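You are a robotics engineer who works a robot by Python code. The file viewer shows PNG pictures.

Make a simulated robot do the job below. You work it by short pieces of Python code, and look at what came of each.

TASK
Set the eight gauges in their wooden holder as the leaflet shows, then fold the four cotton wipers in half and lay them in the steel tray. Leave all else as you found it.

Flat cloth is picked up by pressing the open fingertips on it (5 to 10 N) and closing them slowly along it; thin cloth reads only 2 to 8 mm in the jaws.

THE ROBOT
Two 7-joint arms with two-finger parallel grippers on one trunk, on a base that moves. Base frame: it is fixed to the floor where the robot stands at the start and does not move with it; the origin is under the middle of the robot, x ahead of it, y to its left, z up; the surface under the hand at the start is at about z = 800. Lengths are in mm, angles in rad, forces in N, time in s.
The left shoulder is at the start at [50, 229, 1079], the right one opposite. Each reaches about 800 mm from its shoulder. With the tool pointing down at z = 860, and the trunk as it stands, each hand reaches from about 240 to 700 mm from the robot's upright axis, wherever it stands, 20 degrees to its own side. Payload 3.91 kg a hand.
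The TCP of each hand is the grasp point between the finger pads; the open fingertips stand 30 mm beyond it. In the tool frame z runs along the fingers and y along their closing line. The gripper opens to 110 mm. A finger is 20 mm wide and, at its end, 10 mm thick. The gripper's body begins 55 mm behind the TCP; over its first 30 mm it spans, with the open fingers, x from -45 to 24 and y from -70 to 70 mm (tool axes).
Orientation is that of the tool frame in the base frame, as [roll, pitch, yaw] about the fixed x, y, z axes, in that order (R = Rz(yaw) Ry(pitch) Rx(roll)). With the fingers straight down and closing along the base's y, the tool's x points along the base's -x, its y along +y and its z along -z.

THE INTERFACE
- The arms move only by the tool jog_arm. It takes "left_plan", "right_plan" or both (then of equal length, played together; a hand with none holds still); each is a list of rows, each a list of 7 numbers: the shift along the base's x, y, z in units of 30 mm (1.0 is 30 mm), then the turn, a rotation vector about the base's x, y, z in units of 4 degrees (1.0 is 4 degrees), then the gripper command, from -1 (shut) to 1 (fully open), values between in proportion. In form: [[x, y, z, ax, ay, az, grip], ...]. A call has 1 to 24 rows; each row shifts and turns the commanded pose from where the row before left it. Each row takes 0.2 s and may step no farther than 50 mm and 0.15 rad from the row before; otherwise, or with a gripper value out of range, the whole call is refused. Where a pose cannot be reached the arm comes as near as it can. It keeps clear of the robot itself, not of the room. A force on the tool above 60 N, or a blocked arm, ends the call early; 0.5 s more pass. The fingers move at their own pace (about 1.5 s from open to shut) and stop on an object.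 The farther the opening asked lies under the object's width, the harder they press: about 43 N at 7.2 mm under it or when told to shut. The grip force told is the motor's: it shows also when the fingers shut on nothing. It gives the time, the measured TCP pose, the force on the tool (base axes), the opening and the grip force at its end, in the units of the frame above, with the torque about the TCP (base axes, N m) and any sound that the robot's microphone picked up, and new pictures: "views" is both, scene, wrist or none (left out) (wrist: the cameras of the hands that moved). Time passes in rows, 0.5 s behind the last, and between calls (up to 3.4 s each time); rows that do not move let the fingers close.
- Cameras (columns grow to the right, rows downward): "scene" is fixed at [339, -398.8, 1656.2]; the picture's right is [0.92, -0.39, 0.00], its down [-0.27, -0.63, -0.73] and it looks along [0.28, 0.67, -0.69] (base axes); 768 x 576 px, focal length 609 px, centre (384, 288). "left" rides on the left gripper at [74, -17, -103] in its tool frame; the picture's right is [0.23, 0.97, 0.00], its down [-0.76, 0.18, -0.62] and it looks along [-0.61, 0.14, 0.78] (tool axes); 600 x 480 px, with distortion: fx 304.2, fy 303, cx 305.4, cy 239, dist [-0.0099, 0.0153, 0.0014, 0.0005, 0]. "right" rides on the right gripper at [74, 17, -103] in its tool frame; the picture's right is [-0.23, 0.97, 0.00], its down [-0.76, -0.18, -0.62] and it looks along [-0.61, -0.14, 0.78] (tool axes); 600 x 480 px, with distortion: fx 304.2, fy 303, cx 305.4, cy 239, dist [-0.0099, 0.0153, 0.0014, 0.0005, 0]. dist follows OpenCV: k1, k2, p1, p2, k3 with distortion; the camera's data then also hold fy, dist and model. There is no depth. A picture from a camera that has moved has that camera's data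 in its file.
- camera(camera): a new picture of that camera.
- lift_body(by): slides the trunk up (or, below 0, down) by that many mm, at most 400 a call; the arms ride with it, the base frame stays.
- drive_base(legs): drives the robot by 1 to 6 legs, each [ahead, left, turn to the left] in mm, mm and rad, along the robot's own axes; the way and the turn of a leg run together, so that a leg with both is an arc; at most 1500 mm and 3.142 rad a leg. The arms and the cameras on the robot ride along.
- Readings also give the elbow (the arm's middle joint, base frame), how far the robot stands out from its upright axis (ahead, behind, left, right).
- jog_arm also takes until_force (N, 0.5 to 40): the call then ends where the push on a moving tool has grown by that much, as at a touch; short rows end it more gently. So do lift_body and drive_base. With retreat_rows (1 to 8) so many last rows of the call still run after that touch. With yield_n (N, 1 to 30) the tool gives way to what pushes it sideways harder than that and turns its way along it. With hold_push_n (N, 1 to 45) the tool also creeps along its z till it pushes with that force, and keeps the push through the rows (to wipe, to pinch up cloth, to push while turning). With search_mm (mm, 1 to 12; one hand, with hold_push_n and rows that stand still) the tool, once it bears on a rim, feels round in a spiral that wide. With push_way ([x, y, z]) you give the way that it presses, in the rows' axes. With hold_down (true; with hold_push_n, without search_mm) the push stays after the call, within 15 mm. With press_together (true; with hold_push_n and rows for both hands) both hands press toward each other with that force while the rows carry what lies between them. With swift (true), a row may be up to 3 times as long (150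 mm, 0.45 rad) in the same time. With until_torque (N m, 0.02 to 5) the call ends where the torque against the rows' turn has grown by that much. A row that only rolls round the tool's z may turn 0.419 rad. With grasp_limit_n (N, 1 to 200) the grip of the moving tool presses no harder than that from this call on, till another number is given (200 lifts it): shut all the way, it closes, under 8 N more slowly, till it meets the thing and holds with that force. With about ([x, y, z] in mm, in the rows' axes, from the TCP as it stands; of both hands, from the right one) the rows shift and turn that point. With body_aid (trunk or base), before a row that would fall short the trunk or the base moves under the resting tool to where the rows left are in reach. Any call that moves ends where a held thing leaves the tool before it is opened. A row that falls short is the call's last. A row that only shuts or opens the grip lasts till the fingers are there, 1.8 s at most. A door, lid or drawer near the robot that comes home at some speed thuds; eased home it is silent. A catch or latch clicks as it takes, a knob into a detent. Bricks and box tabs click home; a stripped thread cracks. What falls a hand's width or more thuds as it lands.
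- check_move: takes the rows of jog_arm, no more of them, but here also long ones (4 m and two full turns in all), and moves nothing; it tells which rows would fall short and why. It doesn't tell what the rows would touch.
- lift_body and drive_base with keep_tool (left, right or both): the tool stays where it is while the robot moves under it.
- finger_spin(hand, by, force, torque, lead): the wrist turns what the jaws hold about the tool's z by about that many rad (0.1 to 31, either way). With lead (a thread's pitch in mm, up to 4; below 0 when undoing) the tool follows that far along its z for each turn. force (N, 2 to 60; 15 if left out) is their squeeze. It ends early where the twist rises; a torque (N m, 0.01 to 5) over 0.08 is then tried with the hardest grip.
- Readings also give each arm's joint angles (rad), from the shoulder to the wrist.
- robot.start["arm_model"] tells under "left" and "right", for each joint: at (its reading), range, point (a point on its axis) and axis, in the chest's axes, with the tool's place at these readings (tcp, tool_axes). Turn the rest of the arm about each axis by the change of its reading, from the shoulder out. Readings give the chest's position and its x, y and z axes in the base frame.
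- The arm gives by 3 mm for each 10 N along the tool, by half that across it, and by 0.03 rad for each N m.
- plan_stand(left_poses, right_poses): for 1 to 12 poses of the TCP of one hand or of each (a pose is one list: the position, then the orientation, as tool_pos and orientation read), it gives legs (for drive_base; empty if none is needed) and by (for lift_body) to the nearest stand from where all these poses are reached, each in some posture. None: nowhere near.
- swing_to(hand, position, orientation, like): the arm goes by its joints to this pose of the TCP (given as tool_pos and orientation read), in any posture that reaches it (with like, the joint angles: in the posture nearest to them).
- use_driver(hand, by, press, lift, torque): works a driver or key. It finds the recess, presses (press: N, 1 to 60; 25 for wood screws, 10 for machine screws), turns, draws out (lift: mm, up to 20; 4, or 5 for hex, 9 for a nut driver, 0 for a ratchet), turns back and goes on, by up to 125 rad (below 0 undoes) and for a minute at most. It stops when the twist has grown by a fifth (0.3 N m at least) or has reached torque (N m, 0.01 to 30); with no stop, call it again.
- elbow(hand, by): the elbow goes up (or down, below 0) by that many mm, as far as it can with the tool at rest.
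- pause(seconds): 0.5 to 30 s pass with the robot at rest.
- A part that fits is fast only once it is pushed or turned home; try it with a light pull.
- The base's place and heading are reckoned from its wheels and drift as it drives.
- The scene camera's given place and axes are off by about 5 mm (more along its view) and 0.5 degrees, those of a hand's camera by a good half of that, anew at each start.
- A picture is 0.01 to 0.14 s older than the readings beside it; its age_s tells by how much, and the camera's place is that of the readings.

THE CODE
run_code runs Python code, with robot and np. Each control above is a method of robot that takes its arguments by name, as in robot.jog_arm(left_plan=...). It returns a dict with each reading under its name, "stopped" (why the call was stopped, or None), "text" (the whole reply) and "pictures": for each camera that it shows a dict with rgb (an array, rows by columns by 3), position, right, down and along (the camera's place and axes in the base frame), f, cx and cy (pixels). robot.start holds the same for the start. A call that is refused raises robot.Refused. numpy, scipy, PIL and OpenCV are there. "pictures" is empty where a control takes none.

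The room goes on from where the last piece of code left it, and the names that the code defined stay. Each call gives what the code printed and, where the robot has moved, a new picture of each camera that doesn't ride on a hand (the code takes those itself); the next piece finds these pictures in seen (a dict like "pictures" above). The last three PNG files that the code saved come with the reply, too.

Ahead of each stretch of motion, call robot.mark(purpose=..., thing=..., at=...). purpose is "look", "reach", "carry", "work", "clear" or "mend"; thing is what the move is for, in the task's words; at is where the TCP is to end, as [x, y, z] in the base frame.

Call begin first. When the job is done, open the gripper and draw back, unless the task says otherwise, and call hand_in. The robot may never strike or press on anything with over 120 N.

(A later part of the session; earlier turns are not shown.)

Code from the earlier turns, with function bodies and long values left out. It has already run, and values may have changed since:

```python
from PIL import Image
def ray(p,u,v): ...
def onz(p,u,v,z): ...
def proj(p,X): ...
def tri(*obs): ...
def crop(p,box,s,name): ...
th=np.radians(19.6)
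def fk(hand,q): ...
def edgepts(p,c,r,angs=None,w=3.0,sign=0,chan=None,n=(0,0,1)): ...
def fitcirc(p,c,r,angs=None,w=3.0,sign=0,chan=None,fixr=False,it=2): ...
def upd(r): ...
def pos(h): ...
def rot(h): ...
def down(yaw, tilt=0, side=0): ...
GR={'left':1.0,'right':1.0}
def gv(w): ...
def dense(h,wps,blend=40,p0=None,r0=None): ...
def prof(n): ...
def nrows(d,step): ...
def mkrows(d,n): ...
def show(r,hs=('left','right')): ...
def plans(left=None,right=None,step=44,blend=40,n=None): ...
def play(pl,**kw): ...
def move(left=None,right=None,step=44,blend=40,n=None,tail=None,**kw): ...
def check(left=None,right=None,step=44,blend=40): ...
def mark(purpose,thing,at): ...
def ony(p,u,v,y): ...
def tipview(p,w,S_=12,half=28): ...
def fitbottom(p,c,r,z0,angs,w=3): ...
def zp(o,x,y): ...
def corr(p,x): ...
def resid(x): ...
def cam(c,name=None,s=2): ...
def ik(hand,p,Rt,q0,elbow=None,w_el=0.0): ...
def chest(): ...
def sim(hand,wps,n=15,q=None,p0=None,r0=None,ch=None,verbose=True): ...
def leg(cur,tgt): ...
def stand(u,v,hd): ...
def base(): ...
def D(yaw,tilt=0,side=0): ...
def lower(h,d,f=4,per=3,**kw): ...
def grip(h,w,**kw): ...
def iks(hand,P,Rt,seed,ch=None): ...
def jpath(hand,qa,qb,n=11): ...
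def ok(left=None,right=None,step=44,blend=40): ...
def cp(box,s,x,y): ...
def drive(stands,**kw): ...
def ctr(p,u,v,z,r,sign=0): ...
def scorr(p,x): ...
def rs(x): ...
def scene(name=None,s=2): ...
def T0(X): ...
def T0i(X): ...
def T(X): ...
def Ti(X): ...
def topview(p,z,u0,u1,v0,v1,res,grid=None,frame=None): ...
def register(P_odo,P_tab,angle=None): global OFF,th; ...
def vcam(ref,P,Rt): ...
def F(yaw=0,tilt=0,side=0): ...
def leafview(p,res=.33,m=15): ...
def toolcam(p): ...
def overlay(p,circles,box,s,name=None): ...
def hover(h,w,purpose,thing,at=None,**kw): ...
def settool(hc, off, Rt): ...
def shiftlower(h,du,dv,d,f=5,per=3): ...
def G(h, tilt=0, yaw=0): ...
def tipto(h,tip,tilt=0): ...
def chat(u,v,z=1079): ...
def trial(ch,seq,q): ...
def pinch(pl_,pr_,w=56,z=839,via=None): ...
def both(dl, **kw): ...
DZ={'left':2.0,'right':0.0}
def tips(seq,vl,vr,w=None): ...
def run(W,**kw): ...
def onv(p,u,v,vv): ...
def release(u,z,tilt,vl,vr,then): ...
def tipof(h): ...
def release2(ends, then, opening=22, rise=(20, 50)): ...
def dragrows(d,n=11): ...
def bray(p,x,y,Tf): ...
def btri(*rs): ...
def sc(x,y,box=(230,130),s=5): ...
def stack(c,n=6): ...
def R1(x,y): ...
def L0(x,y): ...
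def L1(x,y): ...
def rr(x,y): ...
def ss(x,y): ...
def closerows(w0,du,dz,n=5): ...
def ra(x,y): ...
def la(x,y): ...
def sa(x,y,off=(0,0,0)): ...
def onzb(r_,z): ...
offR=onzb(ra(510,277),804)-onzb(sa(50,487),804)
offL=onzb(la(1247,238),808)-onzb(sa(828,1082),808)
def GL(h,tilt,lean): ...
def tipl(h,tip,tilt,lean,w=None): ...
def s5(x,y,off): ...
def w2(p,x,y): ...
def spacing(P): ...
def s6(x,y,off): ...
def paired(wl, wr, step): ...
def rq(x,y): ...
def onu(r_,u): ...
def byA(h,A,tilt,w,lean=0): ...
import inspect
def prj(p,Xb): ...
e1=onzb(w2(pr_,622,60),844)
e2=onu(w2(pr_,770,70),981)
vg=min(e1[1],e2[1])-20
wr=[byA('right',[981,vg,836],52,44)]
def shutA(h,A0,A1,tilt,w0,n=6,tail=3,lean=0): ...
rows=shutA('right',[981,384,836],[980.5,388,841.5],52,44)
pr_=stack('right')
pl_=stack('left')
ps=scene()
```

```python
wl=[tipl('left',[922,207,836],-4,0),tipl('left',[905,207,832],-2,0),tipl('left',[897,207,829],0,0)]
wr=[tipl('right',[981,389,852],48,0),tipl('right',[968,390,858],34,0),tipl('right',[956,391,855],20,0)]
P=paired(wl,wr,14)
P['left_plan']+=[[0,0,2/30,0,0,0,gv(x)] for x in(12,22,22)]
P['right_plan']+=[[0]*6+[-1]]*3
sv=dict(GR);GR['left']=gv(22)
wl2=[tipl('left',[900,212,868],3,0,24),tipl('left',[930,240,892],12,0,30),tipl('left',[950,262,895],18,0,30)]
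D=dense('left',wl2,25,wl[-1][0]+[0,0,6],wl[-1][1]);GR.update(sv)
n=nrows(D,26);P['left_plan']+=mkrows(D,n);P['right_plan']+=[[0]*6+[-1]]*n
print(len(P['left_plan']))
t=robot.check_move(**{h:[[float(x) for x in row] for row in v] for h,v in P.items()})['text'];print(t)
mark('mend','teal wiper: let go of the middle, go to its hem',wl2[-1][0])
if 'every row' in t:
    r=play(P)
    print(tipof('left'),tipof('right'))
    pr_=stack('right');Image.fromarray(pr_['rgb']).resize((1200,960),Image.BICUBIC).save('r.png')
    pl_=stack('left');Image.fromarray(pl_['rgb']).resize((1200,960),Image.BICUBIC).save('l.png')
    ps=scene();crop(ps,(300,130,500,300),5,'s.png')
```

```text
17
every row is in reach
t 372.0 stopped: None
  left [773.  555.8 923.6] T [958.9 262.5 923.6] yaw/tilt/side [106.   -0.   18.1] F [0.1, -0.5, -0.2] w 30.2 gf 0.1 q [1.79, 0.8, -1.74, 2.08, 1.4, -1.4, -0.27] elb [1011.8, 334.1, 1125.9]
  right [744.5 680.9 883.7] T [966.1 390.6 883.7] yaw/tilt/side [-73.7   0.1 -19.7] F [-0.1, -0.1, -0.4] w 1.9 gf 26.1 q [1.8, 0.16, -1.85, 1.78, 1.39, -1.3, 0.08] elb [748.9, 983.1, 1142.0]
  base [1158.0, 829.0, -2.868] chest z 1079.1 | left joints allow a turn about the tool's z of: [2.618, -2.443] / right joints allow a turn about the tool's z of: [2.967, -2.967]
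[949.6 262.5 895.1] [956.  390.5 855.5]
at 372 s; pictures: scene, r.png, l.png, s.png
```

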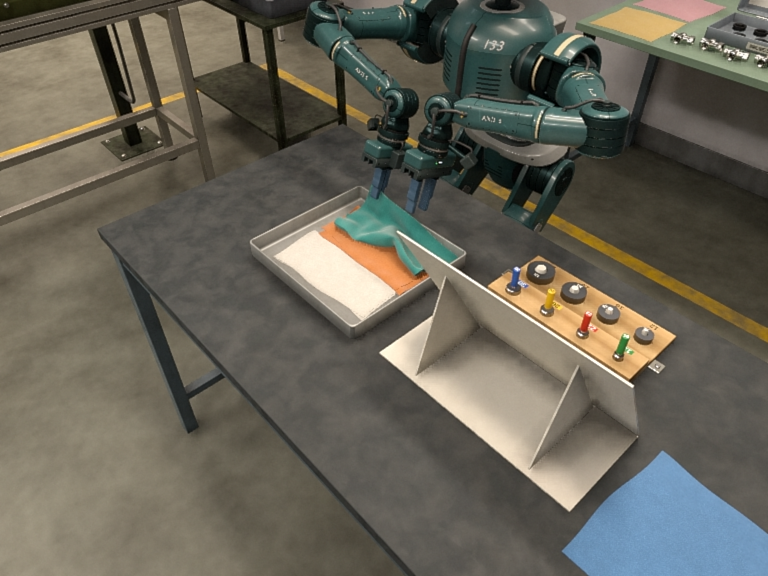

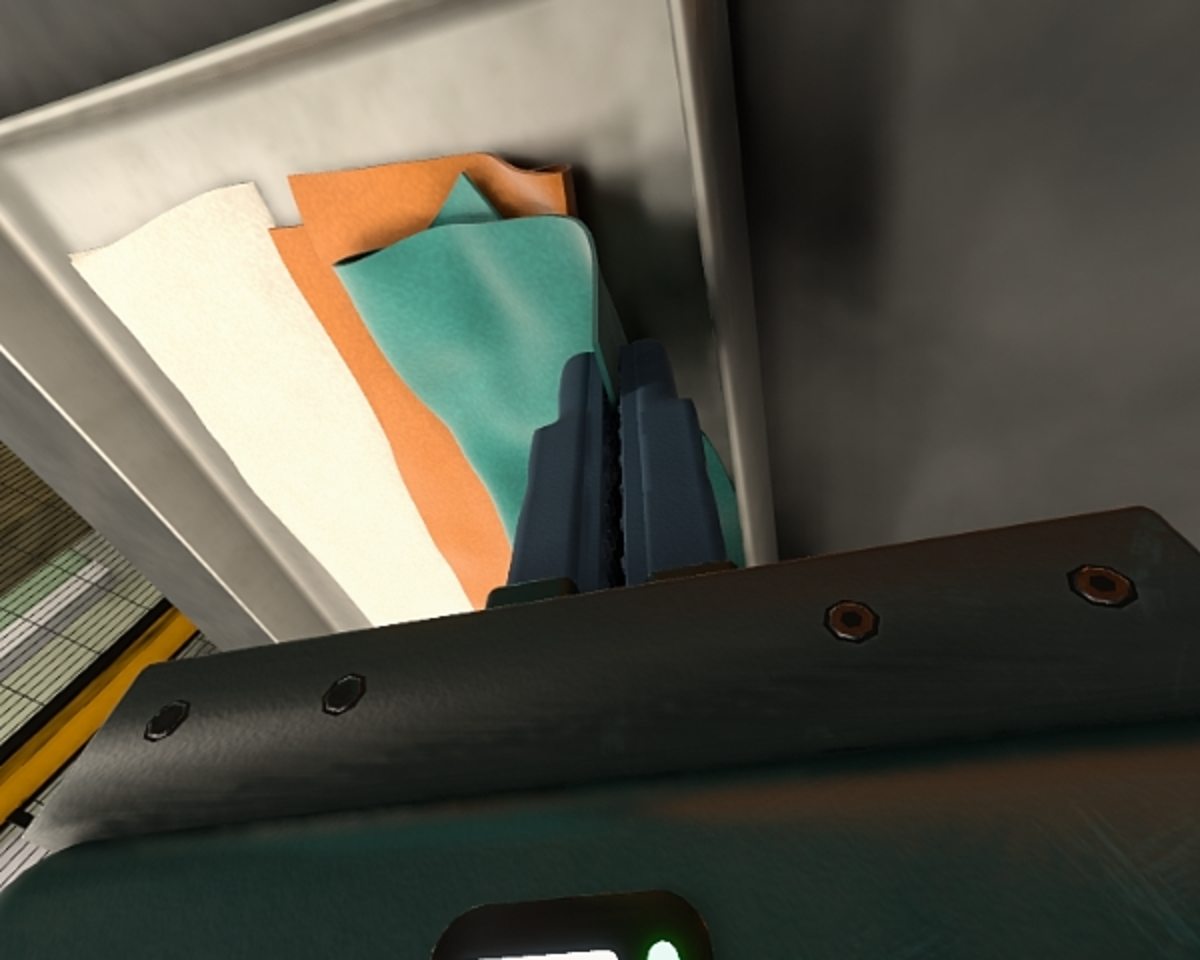

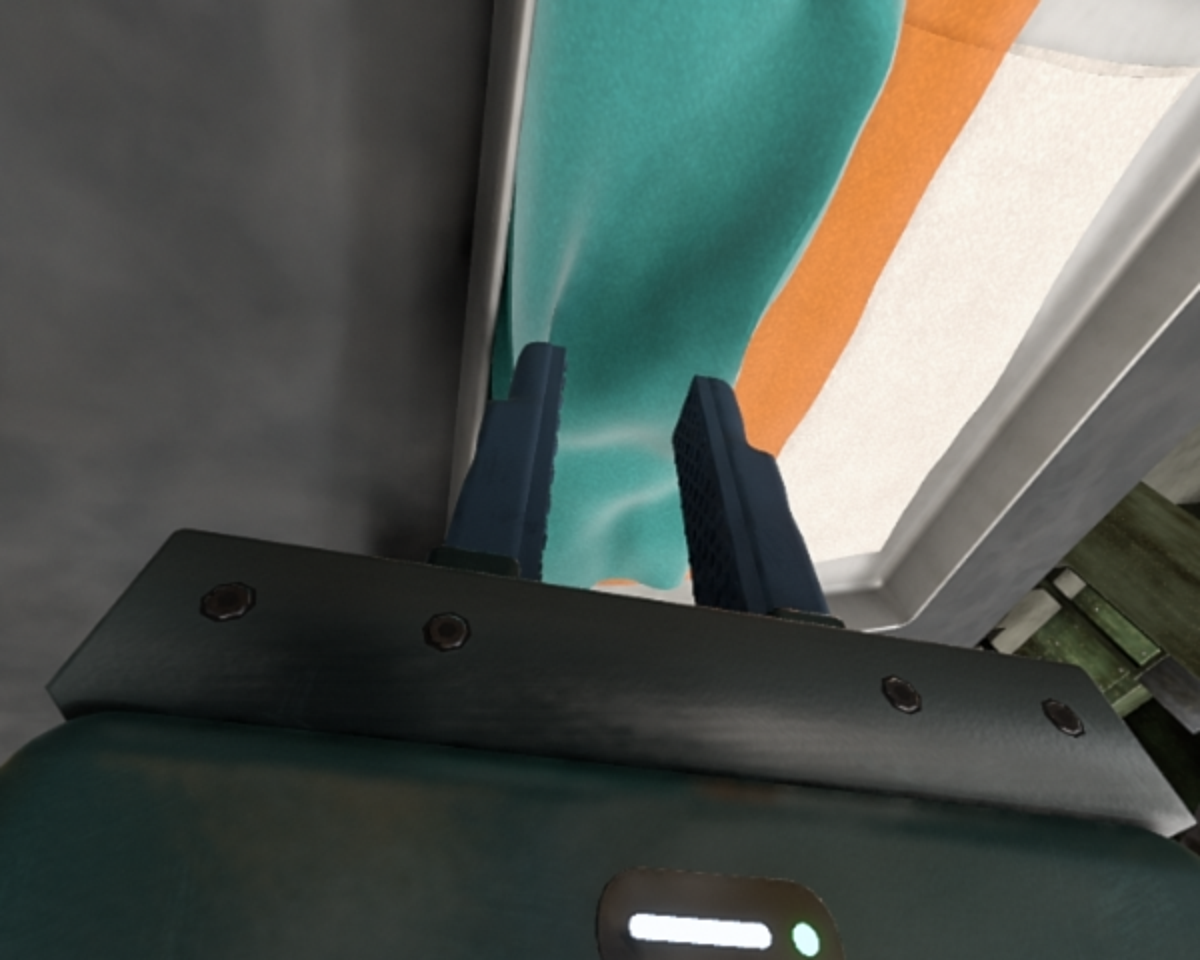

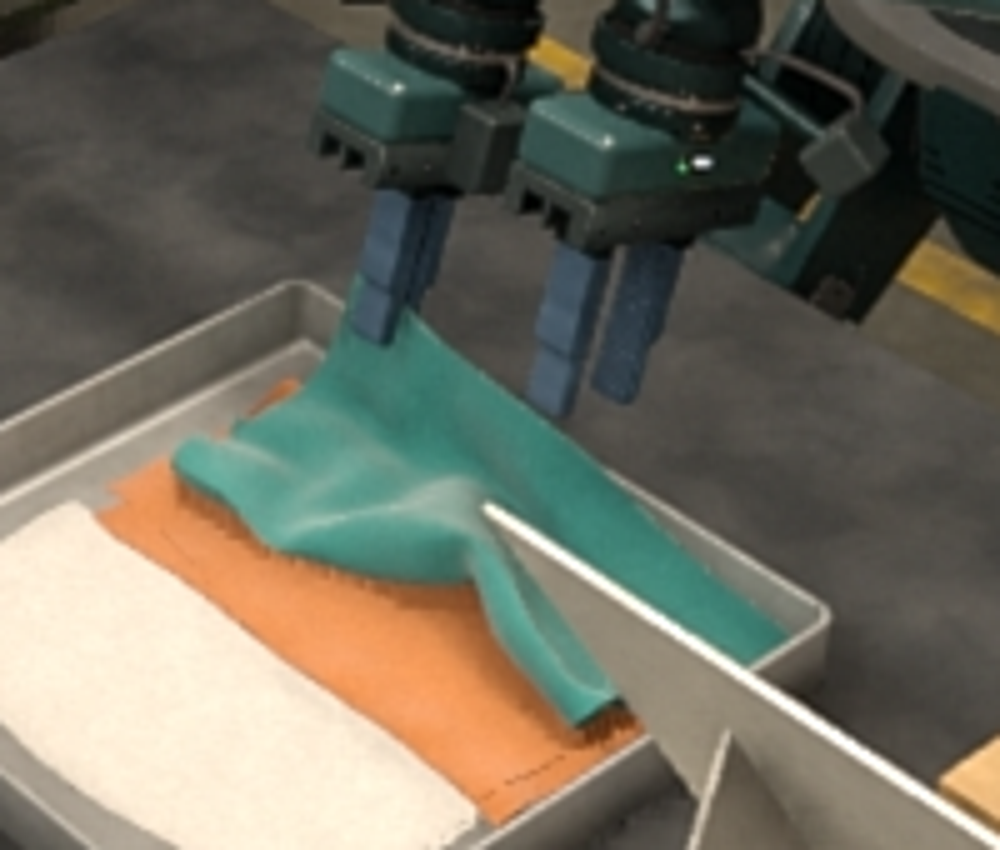

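```python
print(offL,offR)
def sray(ps,x,y,box=(300,130),s=5,off=None):
    o,d=bray(ps,box[0]+x/s-.5,box[1]+y/s-.5,T0)
    return (o+(np.array(off) if off is not None else 0),d)
# check: left fingertips in the scene picture
for nm,(x,y) in(('L far tip',(552,418)),('L near tip',(614,402)),('R tip',(373,343))):
    r_=sray(ps,x,y);print(nm,onzb(r_,900 if nm[0]=='L' else 858).round(1))
im=Image.fromarray(pl_['rgb']).crop((200,0,330,300)).resize((520,1200),Image.BICUBIC).point(lambda x:int(255*(x/255)**0.7))
im.save('z.png')
crop(ps,(360,175,470,280),10,'s.png')
```

```text
[-4.1  9.7  0. ] [-1.8  2.7  0. ]
L far tip [927.2 246.5 900. ]
L near tip [954.5 237.  900. ]
R tip [948.7 384.2 858. ]
at 372 s; pictures: z.png, s.png
```

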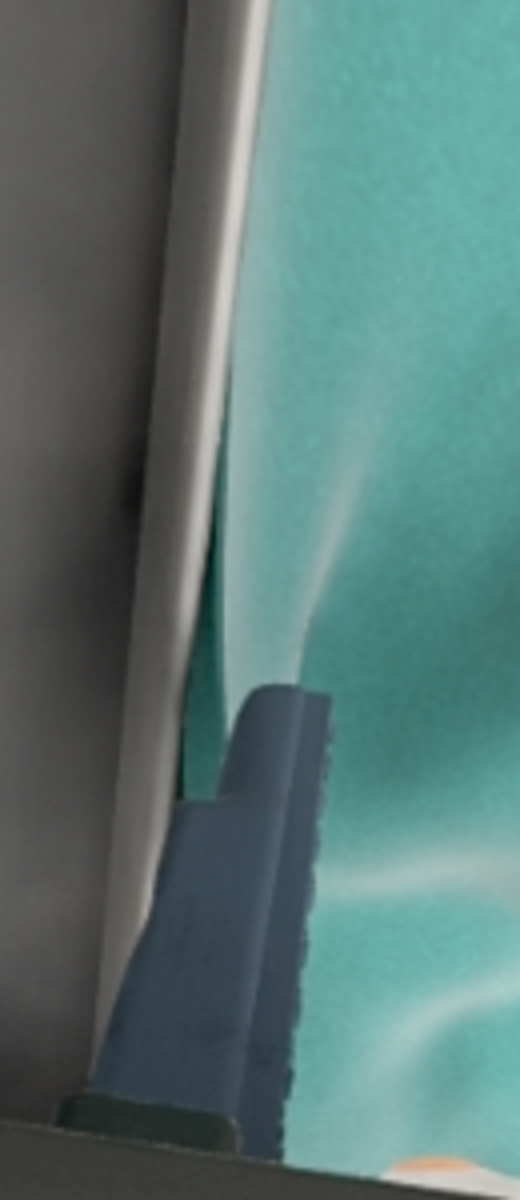

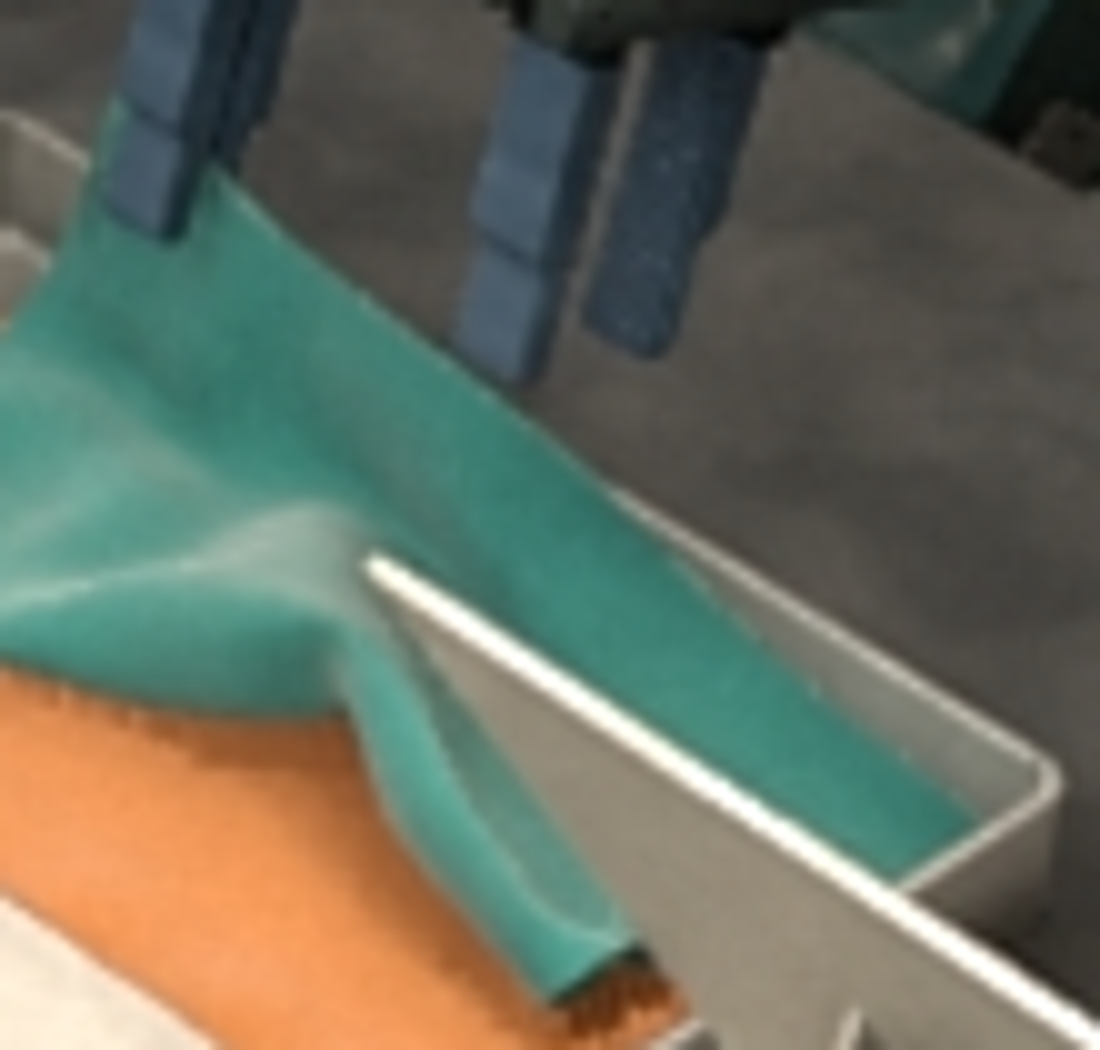

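```python
hs=[(215,168),(300,250),(400,322),(520,412),(600,478),(700,580),(820,690),(900,755),(975,822)]
ra=bray(pl_,200+230/4-.5,370/4-.5,T);rb=bray(pl_,200+226/4-.5,730/4-.5,T)
nn=np.cross(ra[1],rb[1]);nn/=np.linalg.norm(nn);print(ra[0],nn)
for x,y in hs:
    o,d=sray(ps,x,y,(360,175),10,offL)
    t=((ra[0]-o)@nn)/(d@nn)
    print((x,y),(o+d*t).round(0),'u=968:',onu((o,d),968),'u=962',onu((o,d),962))
for x,y in[(620,490),(800,612),(1030,760)]:
    print('rim',onzb(sray(ps,x,y,(360,175),10,offL),843).round(0))
for x,y in[(260,20),(235,250),(210,480),(185,650)]:
    print('rim L',onzb(bray(pl_,200+x/4-.5,y/4-.5,T),843).round(0))
for x,y in[(230,370),(224,550),(226,730)]:
    print('hem L',[onzb(bray(pl_,200+x/4-.5,y/4-.5,T),z).round(0) for z in(835,845,855)])
```

```text
[1009.4  188.  1012.6] [ 1.   0.1 -0.2]
(215, 168) [959. 386. 874.] u=968: [968. 396. 865.] u=962 [962. 390. 871.]
(300, 250) [960. 359. 865.] u=968: [968. 367. 857.] u=962 [962. 361. 863.]
(400, 322) [963. 329. 859.] u=968: [968. 334. 854.] u=962 [962. 328. 860.]
(520, 412) [966. 293. 852.] u=968: [968. 295. 850.] u=962 [962. 289. 856.]
(600, 478) [968. 269. 846.] u=968: [968. 270. 846.] u=962 [962. 264. 852.]
(700, 580) [969. 239. 835.] u=968: [968. 238. 836.] u=962 [962. 233. 842.]
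(820, 690) [971. 204. 824.] u=968: [968. 201. 827.] u=962 [962. 196. 833.]
(900, 755) [973. 181. 818.] u=968: [968. 177. 823.] u=962 [962. 172. 829.]
(975, 822) [974. 160. 812.] u=968: [968. 155. 818.] u=962 [962. 150. 825.]
rim [971. 266. 843.]
rim [969. 209. 843.]
rim [968. 142. 843.]
rim L [973. 194. 843.]
rim L [973. 217. 843.]
rim L [972. 246. 843.]
rim L [973. 272. 843.]
hem L [array([970., 233., 835.]), array([972., 231., 845.]), array([974., 228., 855.])]
hem L [array([967., 259., 835.]), array([970., 255., 845.]), array([972., 251., 855.])]
hem L [array([963., 290., 835.]), array([966., 284., 845.]), array([968., 278., 855.])]
at 372 s; pictures: none, as the robot has not moved
```

```python
def bdir(v): return T(np.array(v))-T(np.zeros(3))
for h in('left','right'): print(h,bdir(GL(h,18,15).apply([0,0,1])).round(2))
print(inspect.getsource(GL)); print(DZ)
```

```text
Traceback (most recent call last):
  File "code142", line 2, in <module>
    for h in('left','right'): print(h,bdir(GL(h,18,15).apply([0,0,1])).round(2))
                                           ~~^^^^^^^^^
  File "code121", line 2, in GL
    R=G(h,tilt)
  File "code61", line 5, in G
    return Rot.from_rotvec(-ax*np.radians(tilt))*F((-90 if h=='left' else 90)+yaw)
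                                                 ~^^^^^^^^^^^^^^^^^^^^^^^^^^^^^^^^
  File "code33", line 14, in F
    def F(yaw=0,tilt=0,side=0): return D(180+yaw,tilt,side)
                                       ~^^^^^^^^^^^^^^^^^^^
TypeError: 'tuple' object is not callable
at 372 s; pictures: none, as the robot has not moved
```

```python
def D(yaw,tilt=0,side=0): return down(yaw+np.degrees(th),tilt,side)
print((G('left',18)*rot('left').inv()).magnitude(),(G('right',20)*rot('right').inv()).magnitude())
for h in('left','right'): print(h,bdir(GL(h,18,15).apply([0,0,1])).round(2))
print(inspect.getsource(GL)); print(DZ)
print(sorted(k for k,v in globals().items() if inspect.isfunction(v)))
```

```text
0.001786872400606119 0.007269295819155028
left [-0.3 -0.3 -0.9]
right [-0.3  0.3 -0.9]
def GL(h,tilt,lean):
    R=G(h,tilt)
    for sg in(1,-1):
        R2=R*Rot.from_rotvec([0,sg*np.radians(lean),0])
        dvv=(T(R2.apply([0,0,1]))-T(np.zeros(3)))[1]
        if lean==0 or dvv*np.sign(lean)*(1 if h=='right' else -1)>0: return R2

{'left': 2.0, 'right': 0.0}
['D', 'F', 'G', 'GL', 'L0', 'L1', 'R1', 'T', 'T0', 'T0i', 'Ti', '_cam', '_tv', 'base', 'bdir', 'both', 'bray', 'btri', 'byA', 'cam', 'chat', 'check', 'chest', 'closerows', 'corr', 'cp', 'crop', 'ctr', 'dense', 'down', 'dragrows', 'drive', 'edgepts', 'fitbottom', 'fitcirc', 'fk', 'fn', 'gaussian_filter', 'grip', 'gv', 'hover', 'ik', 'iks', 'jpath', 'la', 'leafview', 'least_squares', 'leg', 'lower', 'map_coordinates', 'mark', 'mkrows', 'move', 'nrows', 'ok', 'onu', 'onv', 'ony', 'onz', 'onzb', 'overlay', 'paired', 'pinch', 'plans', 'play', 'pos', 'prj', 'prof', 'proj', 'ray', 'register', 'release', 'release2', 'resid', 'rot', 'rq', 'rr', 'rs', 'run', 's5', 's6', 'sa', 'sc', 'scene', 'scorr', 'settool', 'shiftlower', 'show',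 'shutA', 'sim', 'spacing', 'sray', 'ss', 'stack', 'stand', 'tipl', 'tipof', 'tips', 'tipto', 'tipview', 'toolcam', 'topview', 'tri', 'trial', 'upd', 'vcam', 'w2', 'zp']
at 372 s; pictures: none, as the robot has not moved
```

```python
wl=[tipl('left',[957,285,886],18,-8,40),tipl('left',[957,298,872],18,-14,40),tipl('left',[956,302,861],18,-16,40)]
wr=[tipl('right',[955,391,860],20,0),tipl('right',[952,391,874],19,0),tipl('right',[949,391,893],18,0)]
PP=paired(wl,wr,14)
t=robot.check_move(**{h:[[float(x) for x in row] for row in v] for h,v in PP.items()})['text'];print(t)
mark('mend','teal wiper: put the left fingers astride its hem',wl[-1][0])
def look3(box=(320,130,490,290),s=6):
    global pr_,pl_,ps
    print(tipof('left'),tipof('right'))
    pr_=stack('right');Image.fromarray(pr_['rgb']).resize((1200,960),Image.BICUBIC).save('r.png')
    pl_=stack('left');Image.fromarray(pl_['rgb']).resize((1200,960),Image.BICUBIC).save('l.png')
    ps=scene();crop(ps,box,s,'s.png')
if 'every row' in t:
    r=play(PP);look3()
```

```text
every row is in reach
t 373.8 stopped: None
  left [770.6 586.9 887.7] T [965.2 293.1 887.7] yaw/tilt/side [101.   15.4  18.9] F [0.2, -0.1, 0.4] w 41.3 gf 0.1 q [1.64, 0.88, -1.71, 2.11, 1.34, -1.11, -0.32] elb [1029.1, 320.0, 1090.0]
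  right [737.3 679.3 920.4] T [958.7 391.1 920.4] yaw/tilt/side [-74.   -0.1 -18.2] F [-0.3, -0.4, -0.3] w 1.9 gf 25.7 q [1.84, 0.17, -1.78, 1.73, 1.48, -1.36, -0.0] elb [751.9, 987.9, 1156.9]
  base [1158.0, 829.0, -2.868] chest z 1079.1 | left joints allow a turn about the tool's z of: [2.618, -3.316] / right joints allow a turn about the tool's z of: [2.967, -2.967]
[956.2 301.4 860.3] [949.4 391.1 891.9]
at 374 s; pictures: scene, r.png, l.png, s.png
```

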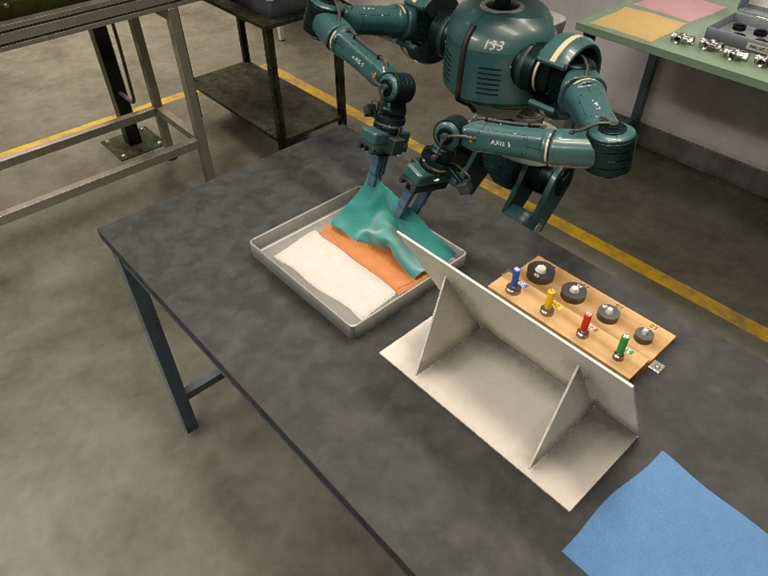

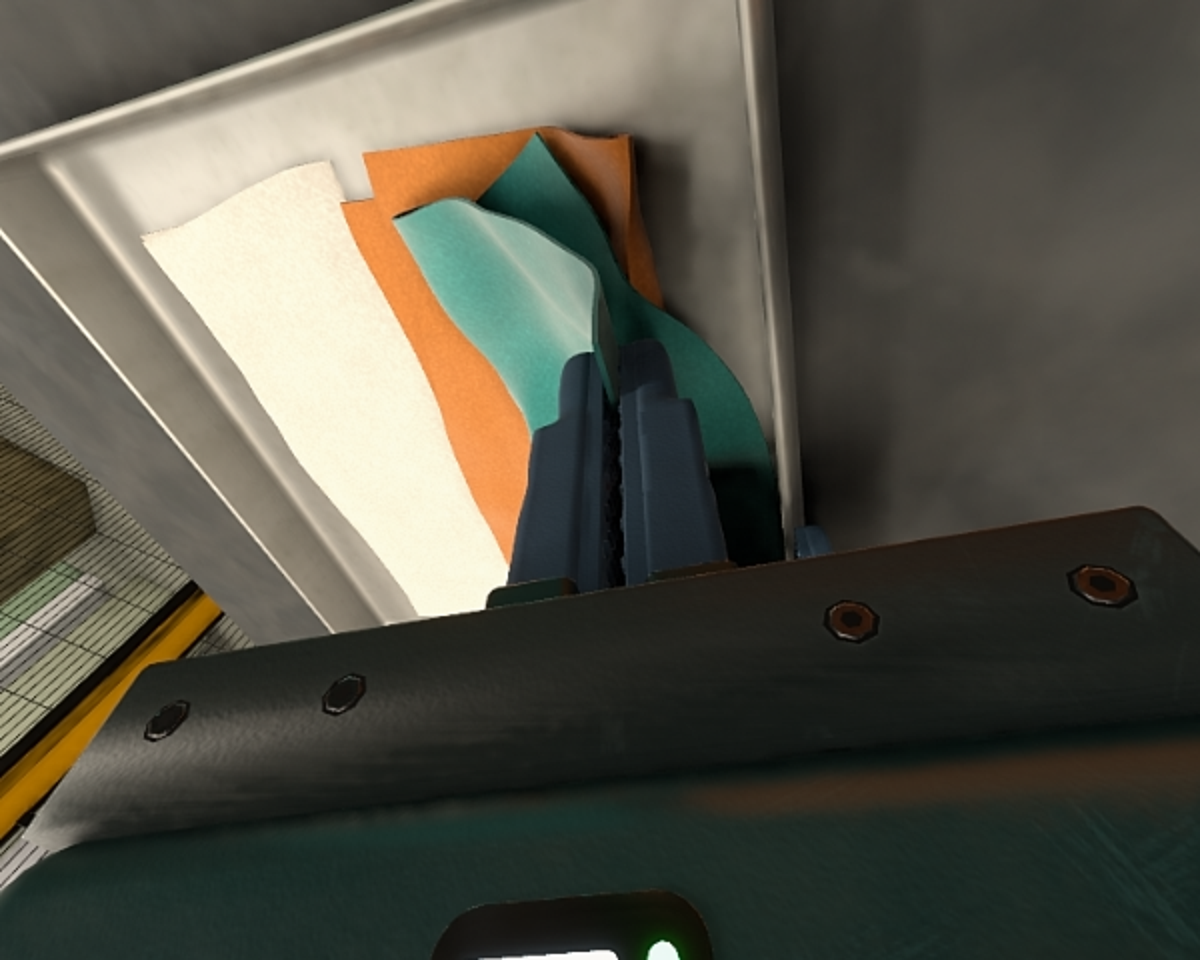

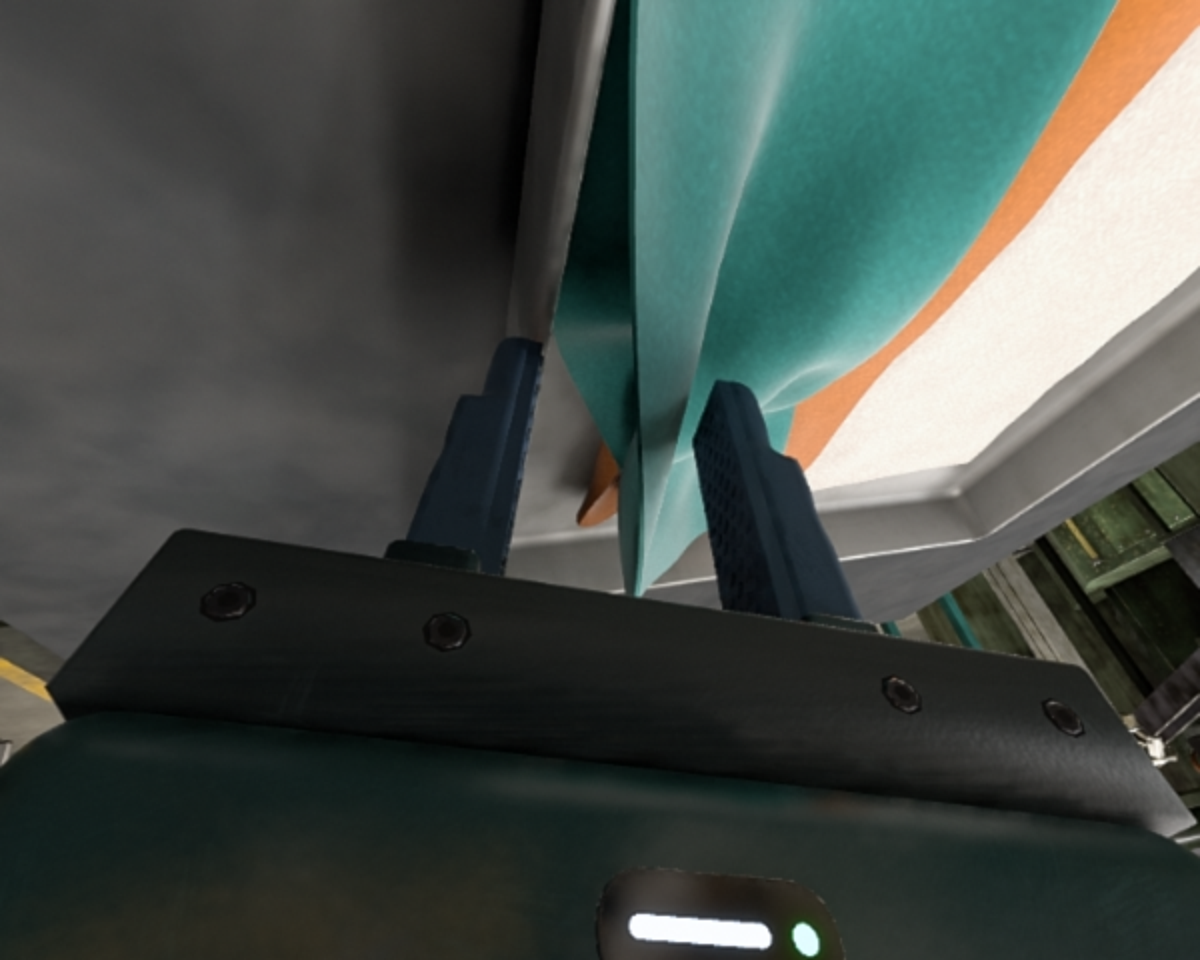

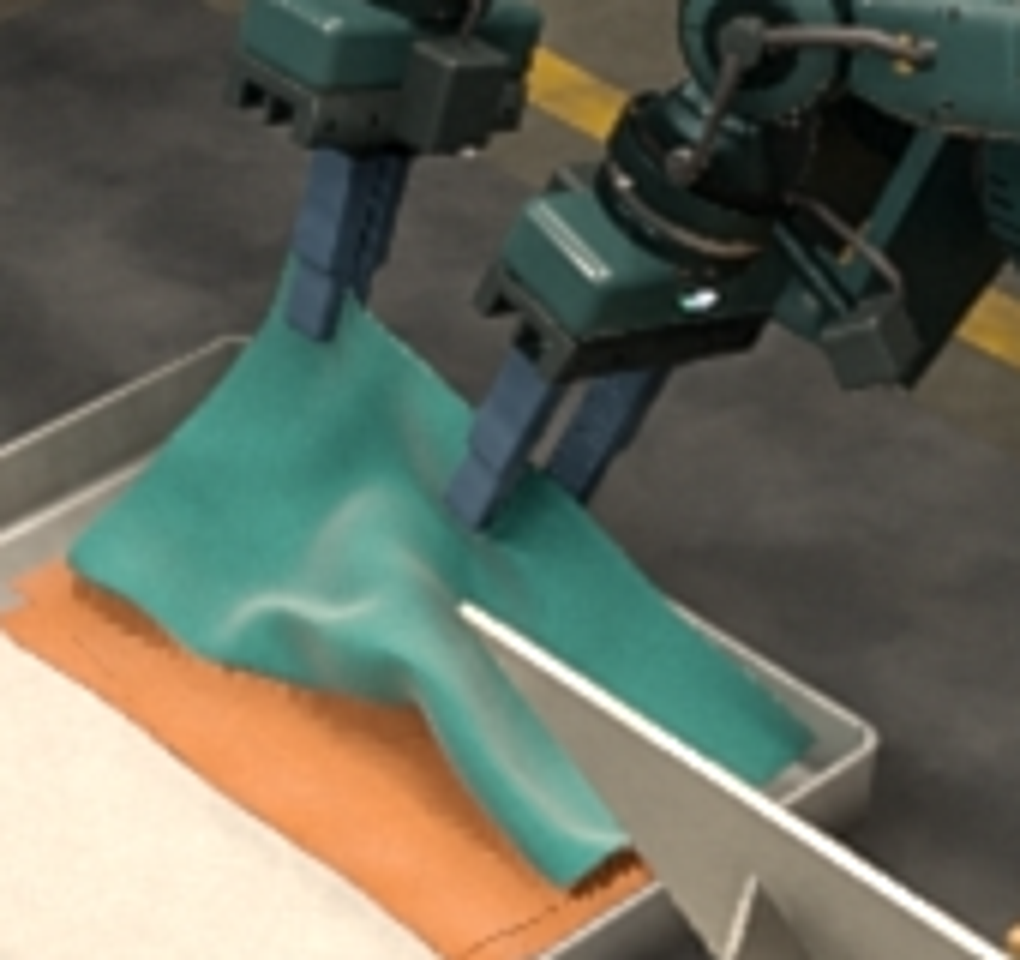

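```python
q=tipl('left',[953,302,854],18,-16)[0];dq=(q-pos('left'))/30
rows=[[*(dq/4),0,0,0,gv(x)] for x in(32,24,16,8)]+[[0]*6+[-1]]*3
mark('mend','teal wiper: hold its hem lightly',q)
r=play({'left_plan':rows},grasp_limit_n=2)
print(r['left_grip_width'],r['left_grasp_force'],r['left_force'])
dv=(Ti([0,-25,-2])-Ti([0,0,0]))/30/5
mark('mend','teal wiper: slide along its hem to the left corner',pos('left')+dv*150)
r=play({'left_plan':[[*dv,0,0,0,-1]]*5},until_force=7)
print(r['text'])
look3()
```

```text
t 377.3 stopped: None
  left [767.  587.1 881.5] T [961.8 294.3 881.5] yaw/tilt/side [101.   15.1  18.6] F [0.1, -0.1, 0.2] w 2.4 gf 4.6 q [1.62, 0.87, -1.71, 2.09, 1.34, -1.1, -0.33] elb [1025.9, 322.0, 1087.1]
  base [1158.0, 829.0, -2.868] chest z 1079.1 | left joints allow a turn about the tool's z of: [2.618, -3.316]
2.4 4.6 [0.1, -0.1, 0.2]
t 379.1 stopped: stopped in row 5 (left hand): the force on the tool changed by as much as was asked; the commanded pose now lies on the row's line, as far along as the tool got
  left [772.8 567.8 880.6] T [962.1 274.1 880.6] yaw/tilt/side [100.8  15.5  18.9] F [-0.3, 0.9, 0.5] w 2.2 gf 4.7 q [1.61, 0.94, -1.71, 2.11, 1.35, -1.09, -0.39] elb [1045.1, 311.9, 1085.2]
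  base [1158.0, 829.0, -2.868] chest z 1079.1 | left joints allow a turn about the tool's z of: [2.618, -3.491] / stopped in row 5 (left hand): the force on the tool changed by as much as was asked; the commanded pose now lies on the row's line, as far along as the tool got
time: 379.1
left_tool_pos: [772.8, 567.8, 880.6]
left_orientation: [2.812, 0.27, -1.382]
left_force: [-0.3, 0.9, 0.5]
left_ft_torque: [0.03, 0.04, -0.02]
left_grip_width: 2.2
left_grasp_force: 4.7
left_joint angles: [1.613, 0.941, -1.707, 2.107, 1.349, -1.086, -0.389]
left_elbow: [1045.1, 311.9, 1085.2]
right_tool_pos: [739.2, 677.4, 920.0]
right_orientation: [-2.826, 0.005, 1.855]
right_force: [0.3, -1.3, -0.8]
right_ft_torque: [-0.02, 0.03, 0.01]
right_grip_width: 1.9
right_grasp_force: 26.8
right_joint angles: [1.836, 0.166, -1.782, 1.731, 1.485, -1.353, 0.0]
right_elbow: [751.9, 987.0, 1155.9]
left joints allow a turn about the tool's z of: [2.618, -3.491]
trunk travel left (down, up): [-299.0, 204.0]
robot x, y, heading: [1158.0, 829.0, -2.868]
stands out: [480.0, 300.0, 530.0, 310.0]
chest position: [1158.4, 829.7, 1079.1]
chest axes: [[-0.963, -0.2694, 0.0], [0.2694, -0.963, -0.0001], [0.0, -0.0001, 1.0]]
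stopped in row 5 (left hand): the force on the tool changed by as much as was asked; the commanded pose now lies on the row's line, as far along as the tool got
[953.1 282.5 853.2] [950.7 388.5 891.5]
at 379 s; pictures: scene, r.png, l.png, s.png
```

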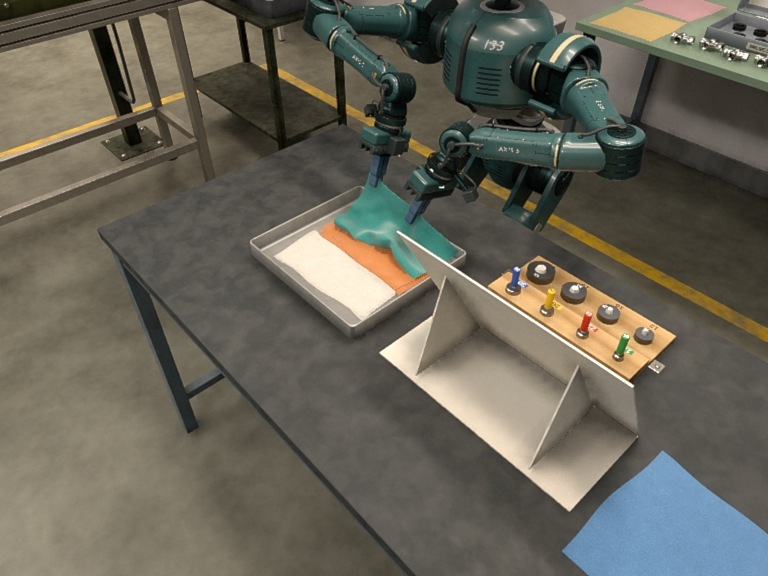

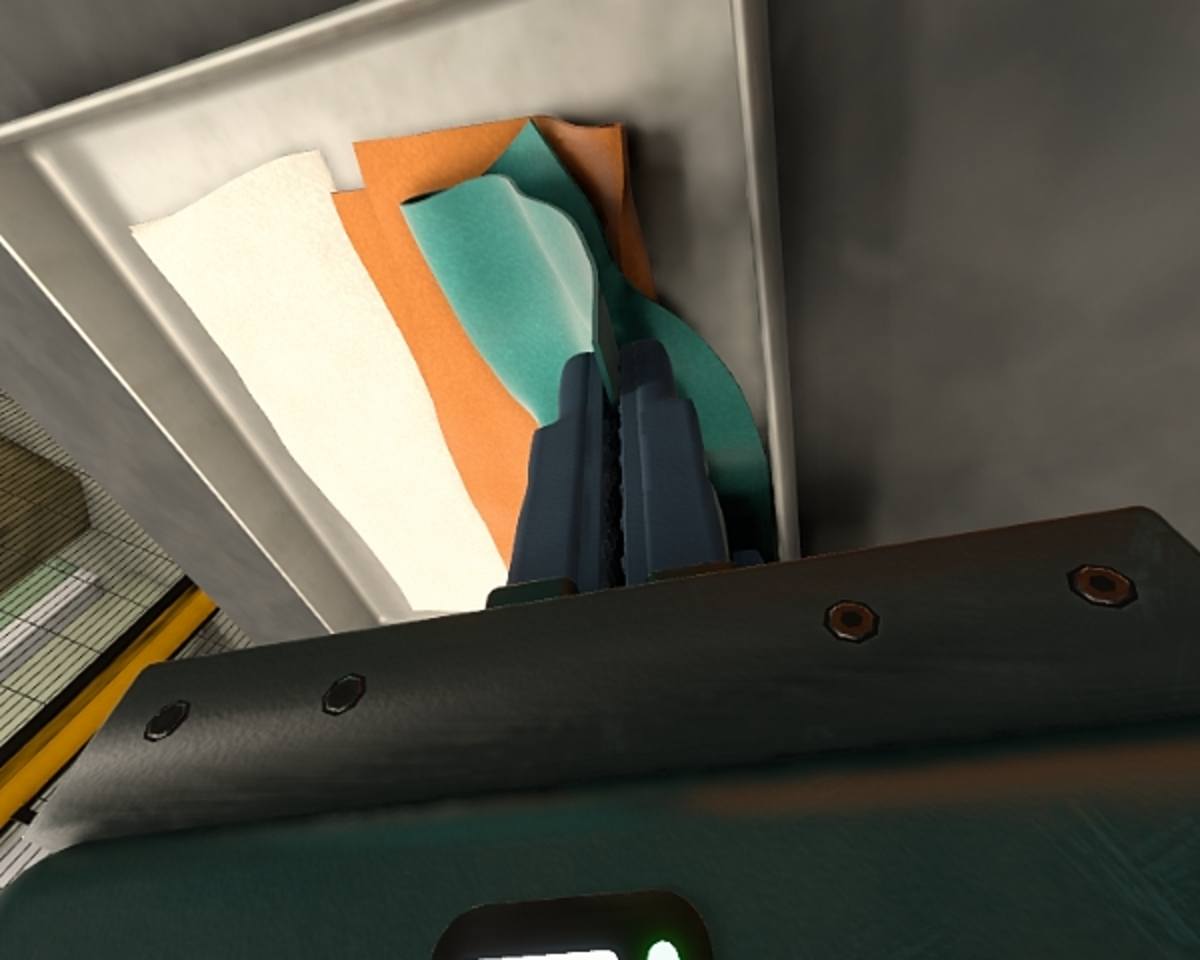

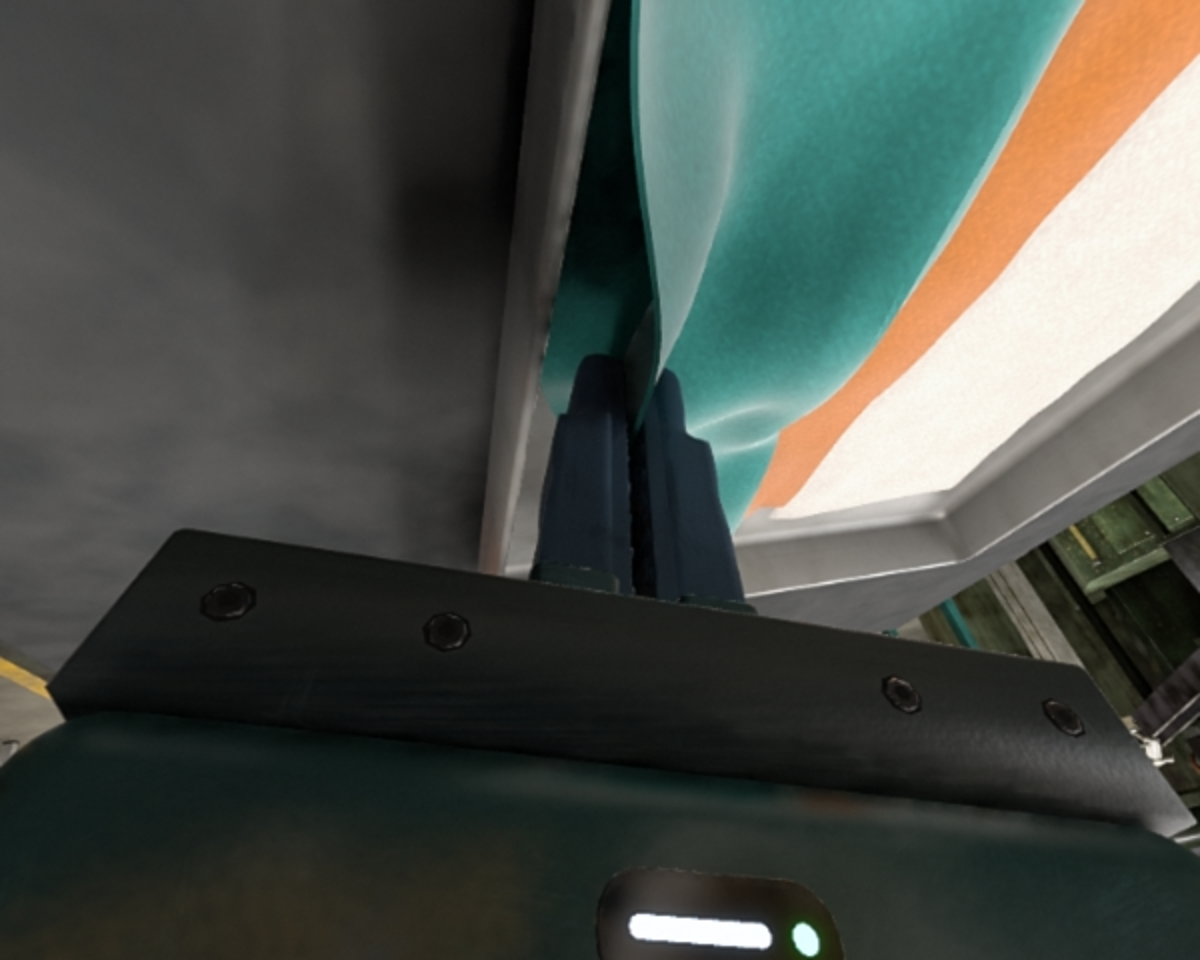

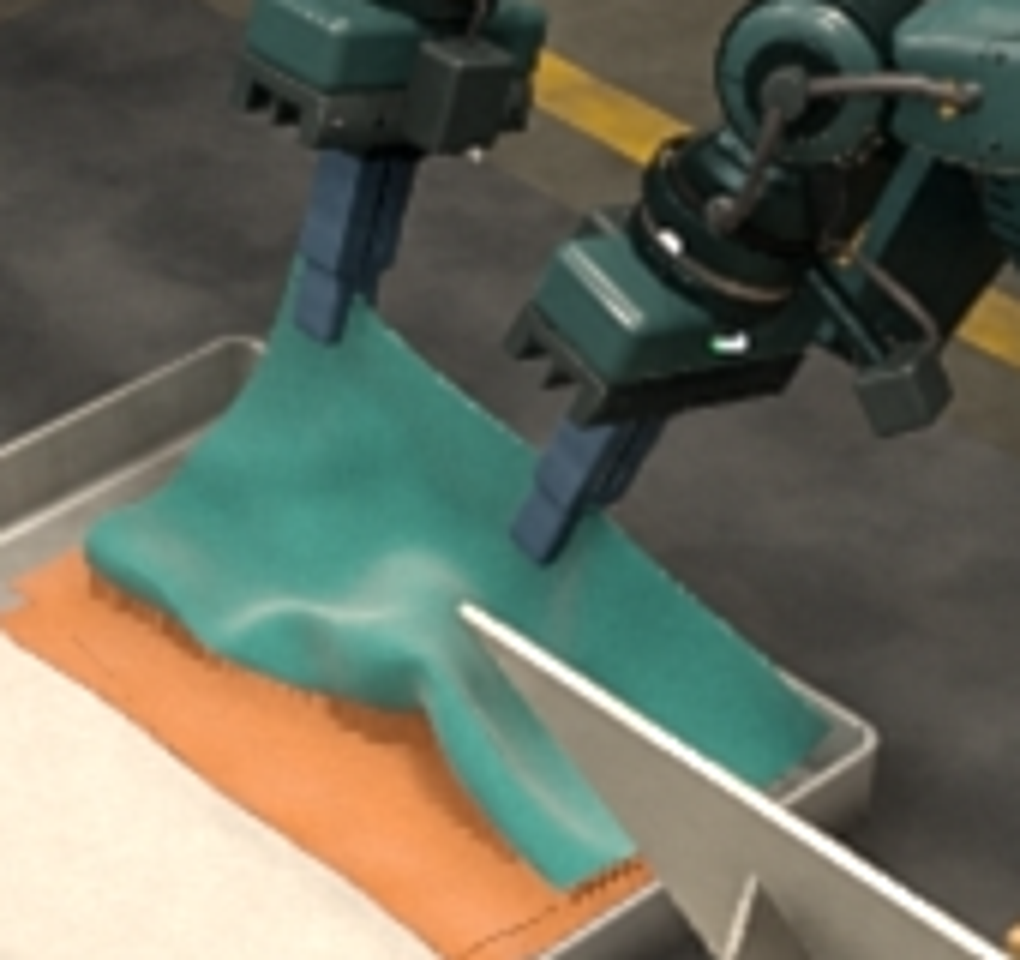

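```python
dl=(Ti([0,-36,0])-Ti([0,0,0]))/30/7
dr=(Ti([0,0,6])-Ti([0,0,0]))/30/7
mark('mend','teal wiper: slide along its hem to the left corner',pos('left')+dl*210)
r=play({'left_plan':[[*dl,0,0,0,-1]]*7},until_force=14,grasp_limit_n=1)
print(r['left_force'],r['right_force'],r['left_grasp_force'],r['right_grasp_force'])
look3()
```

```text
t 380.9 stopped: None
  left [782.5 535.1 881.2] T [962.3 240.  881.2] yaw/tilt/side [100.6  15.5  19.1] F [-2.0, 5.8, 1.5] w 2.2 gf 3.8 q [1.61, 1.05, -1.7, 2.11, 1.39, -1.08, -0.5] elb [1076.0, 300.2, 1082.9]
  base [1158.0, 829.0, -2.868] chest z 1079.1 | left joints allow a turn about the tool's z of: [2.443, -3.491]
[-2.0, 5.8, 1.5] [1.8, -6.0, -1.8] 3.8 26.3
[953.3 248.5 853.9] [951.5 386.4 891.5]
at 381 s; pictures: scene, r.png, l.png, s.png
```

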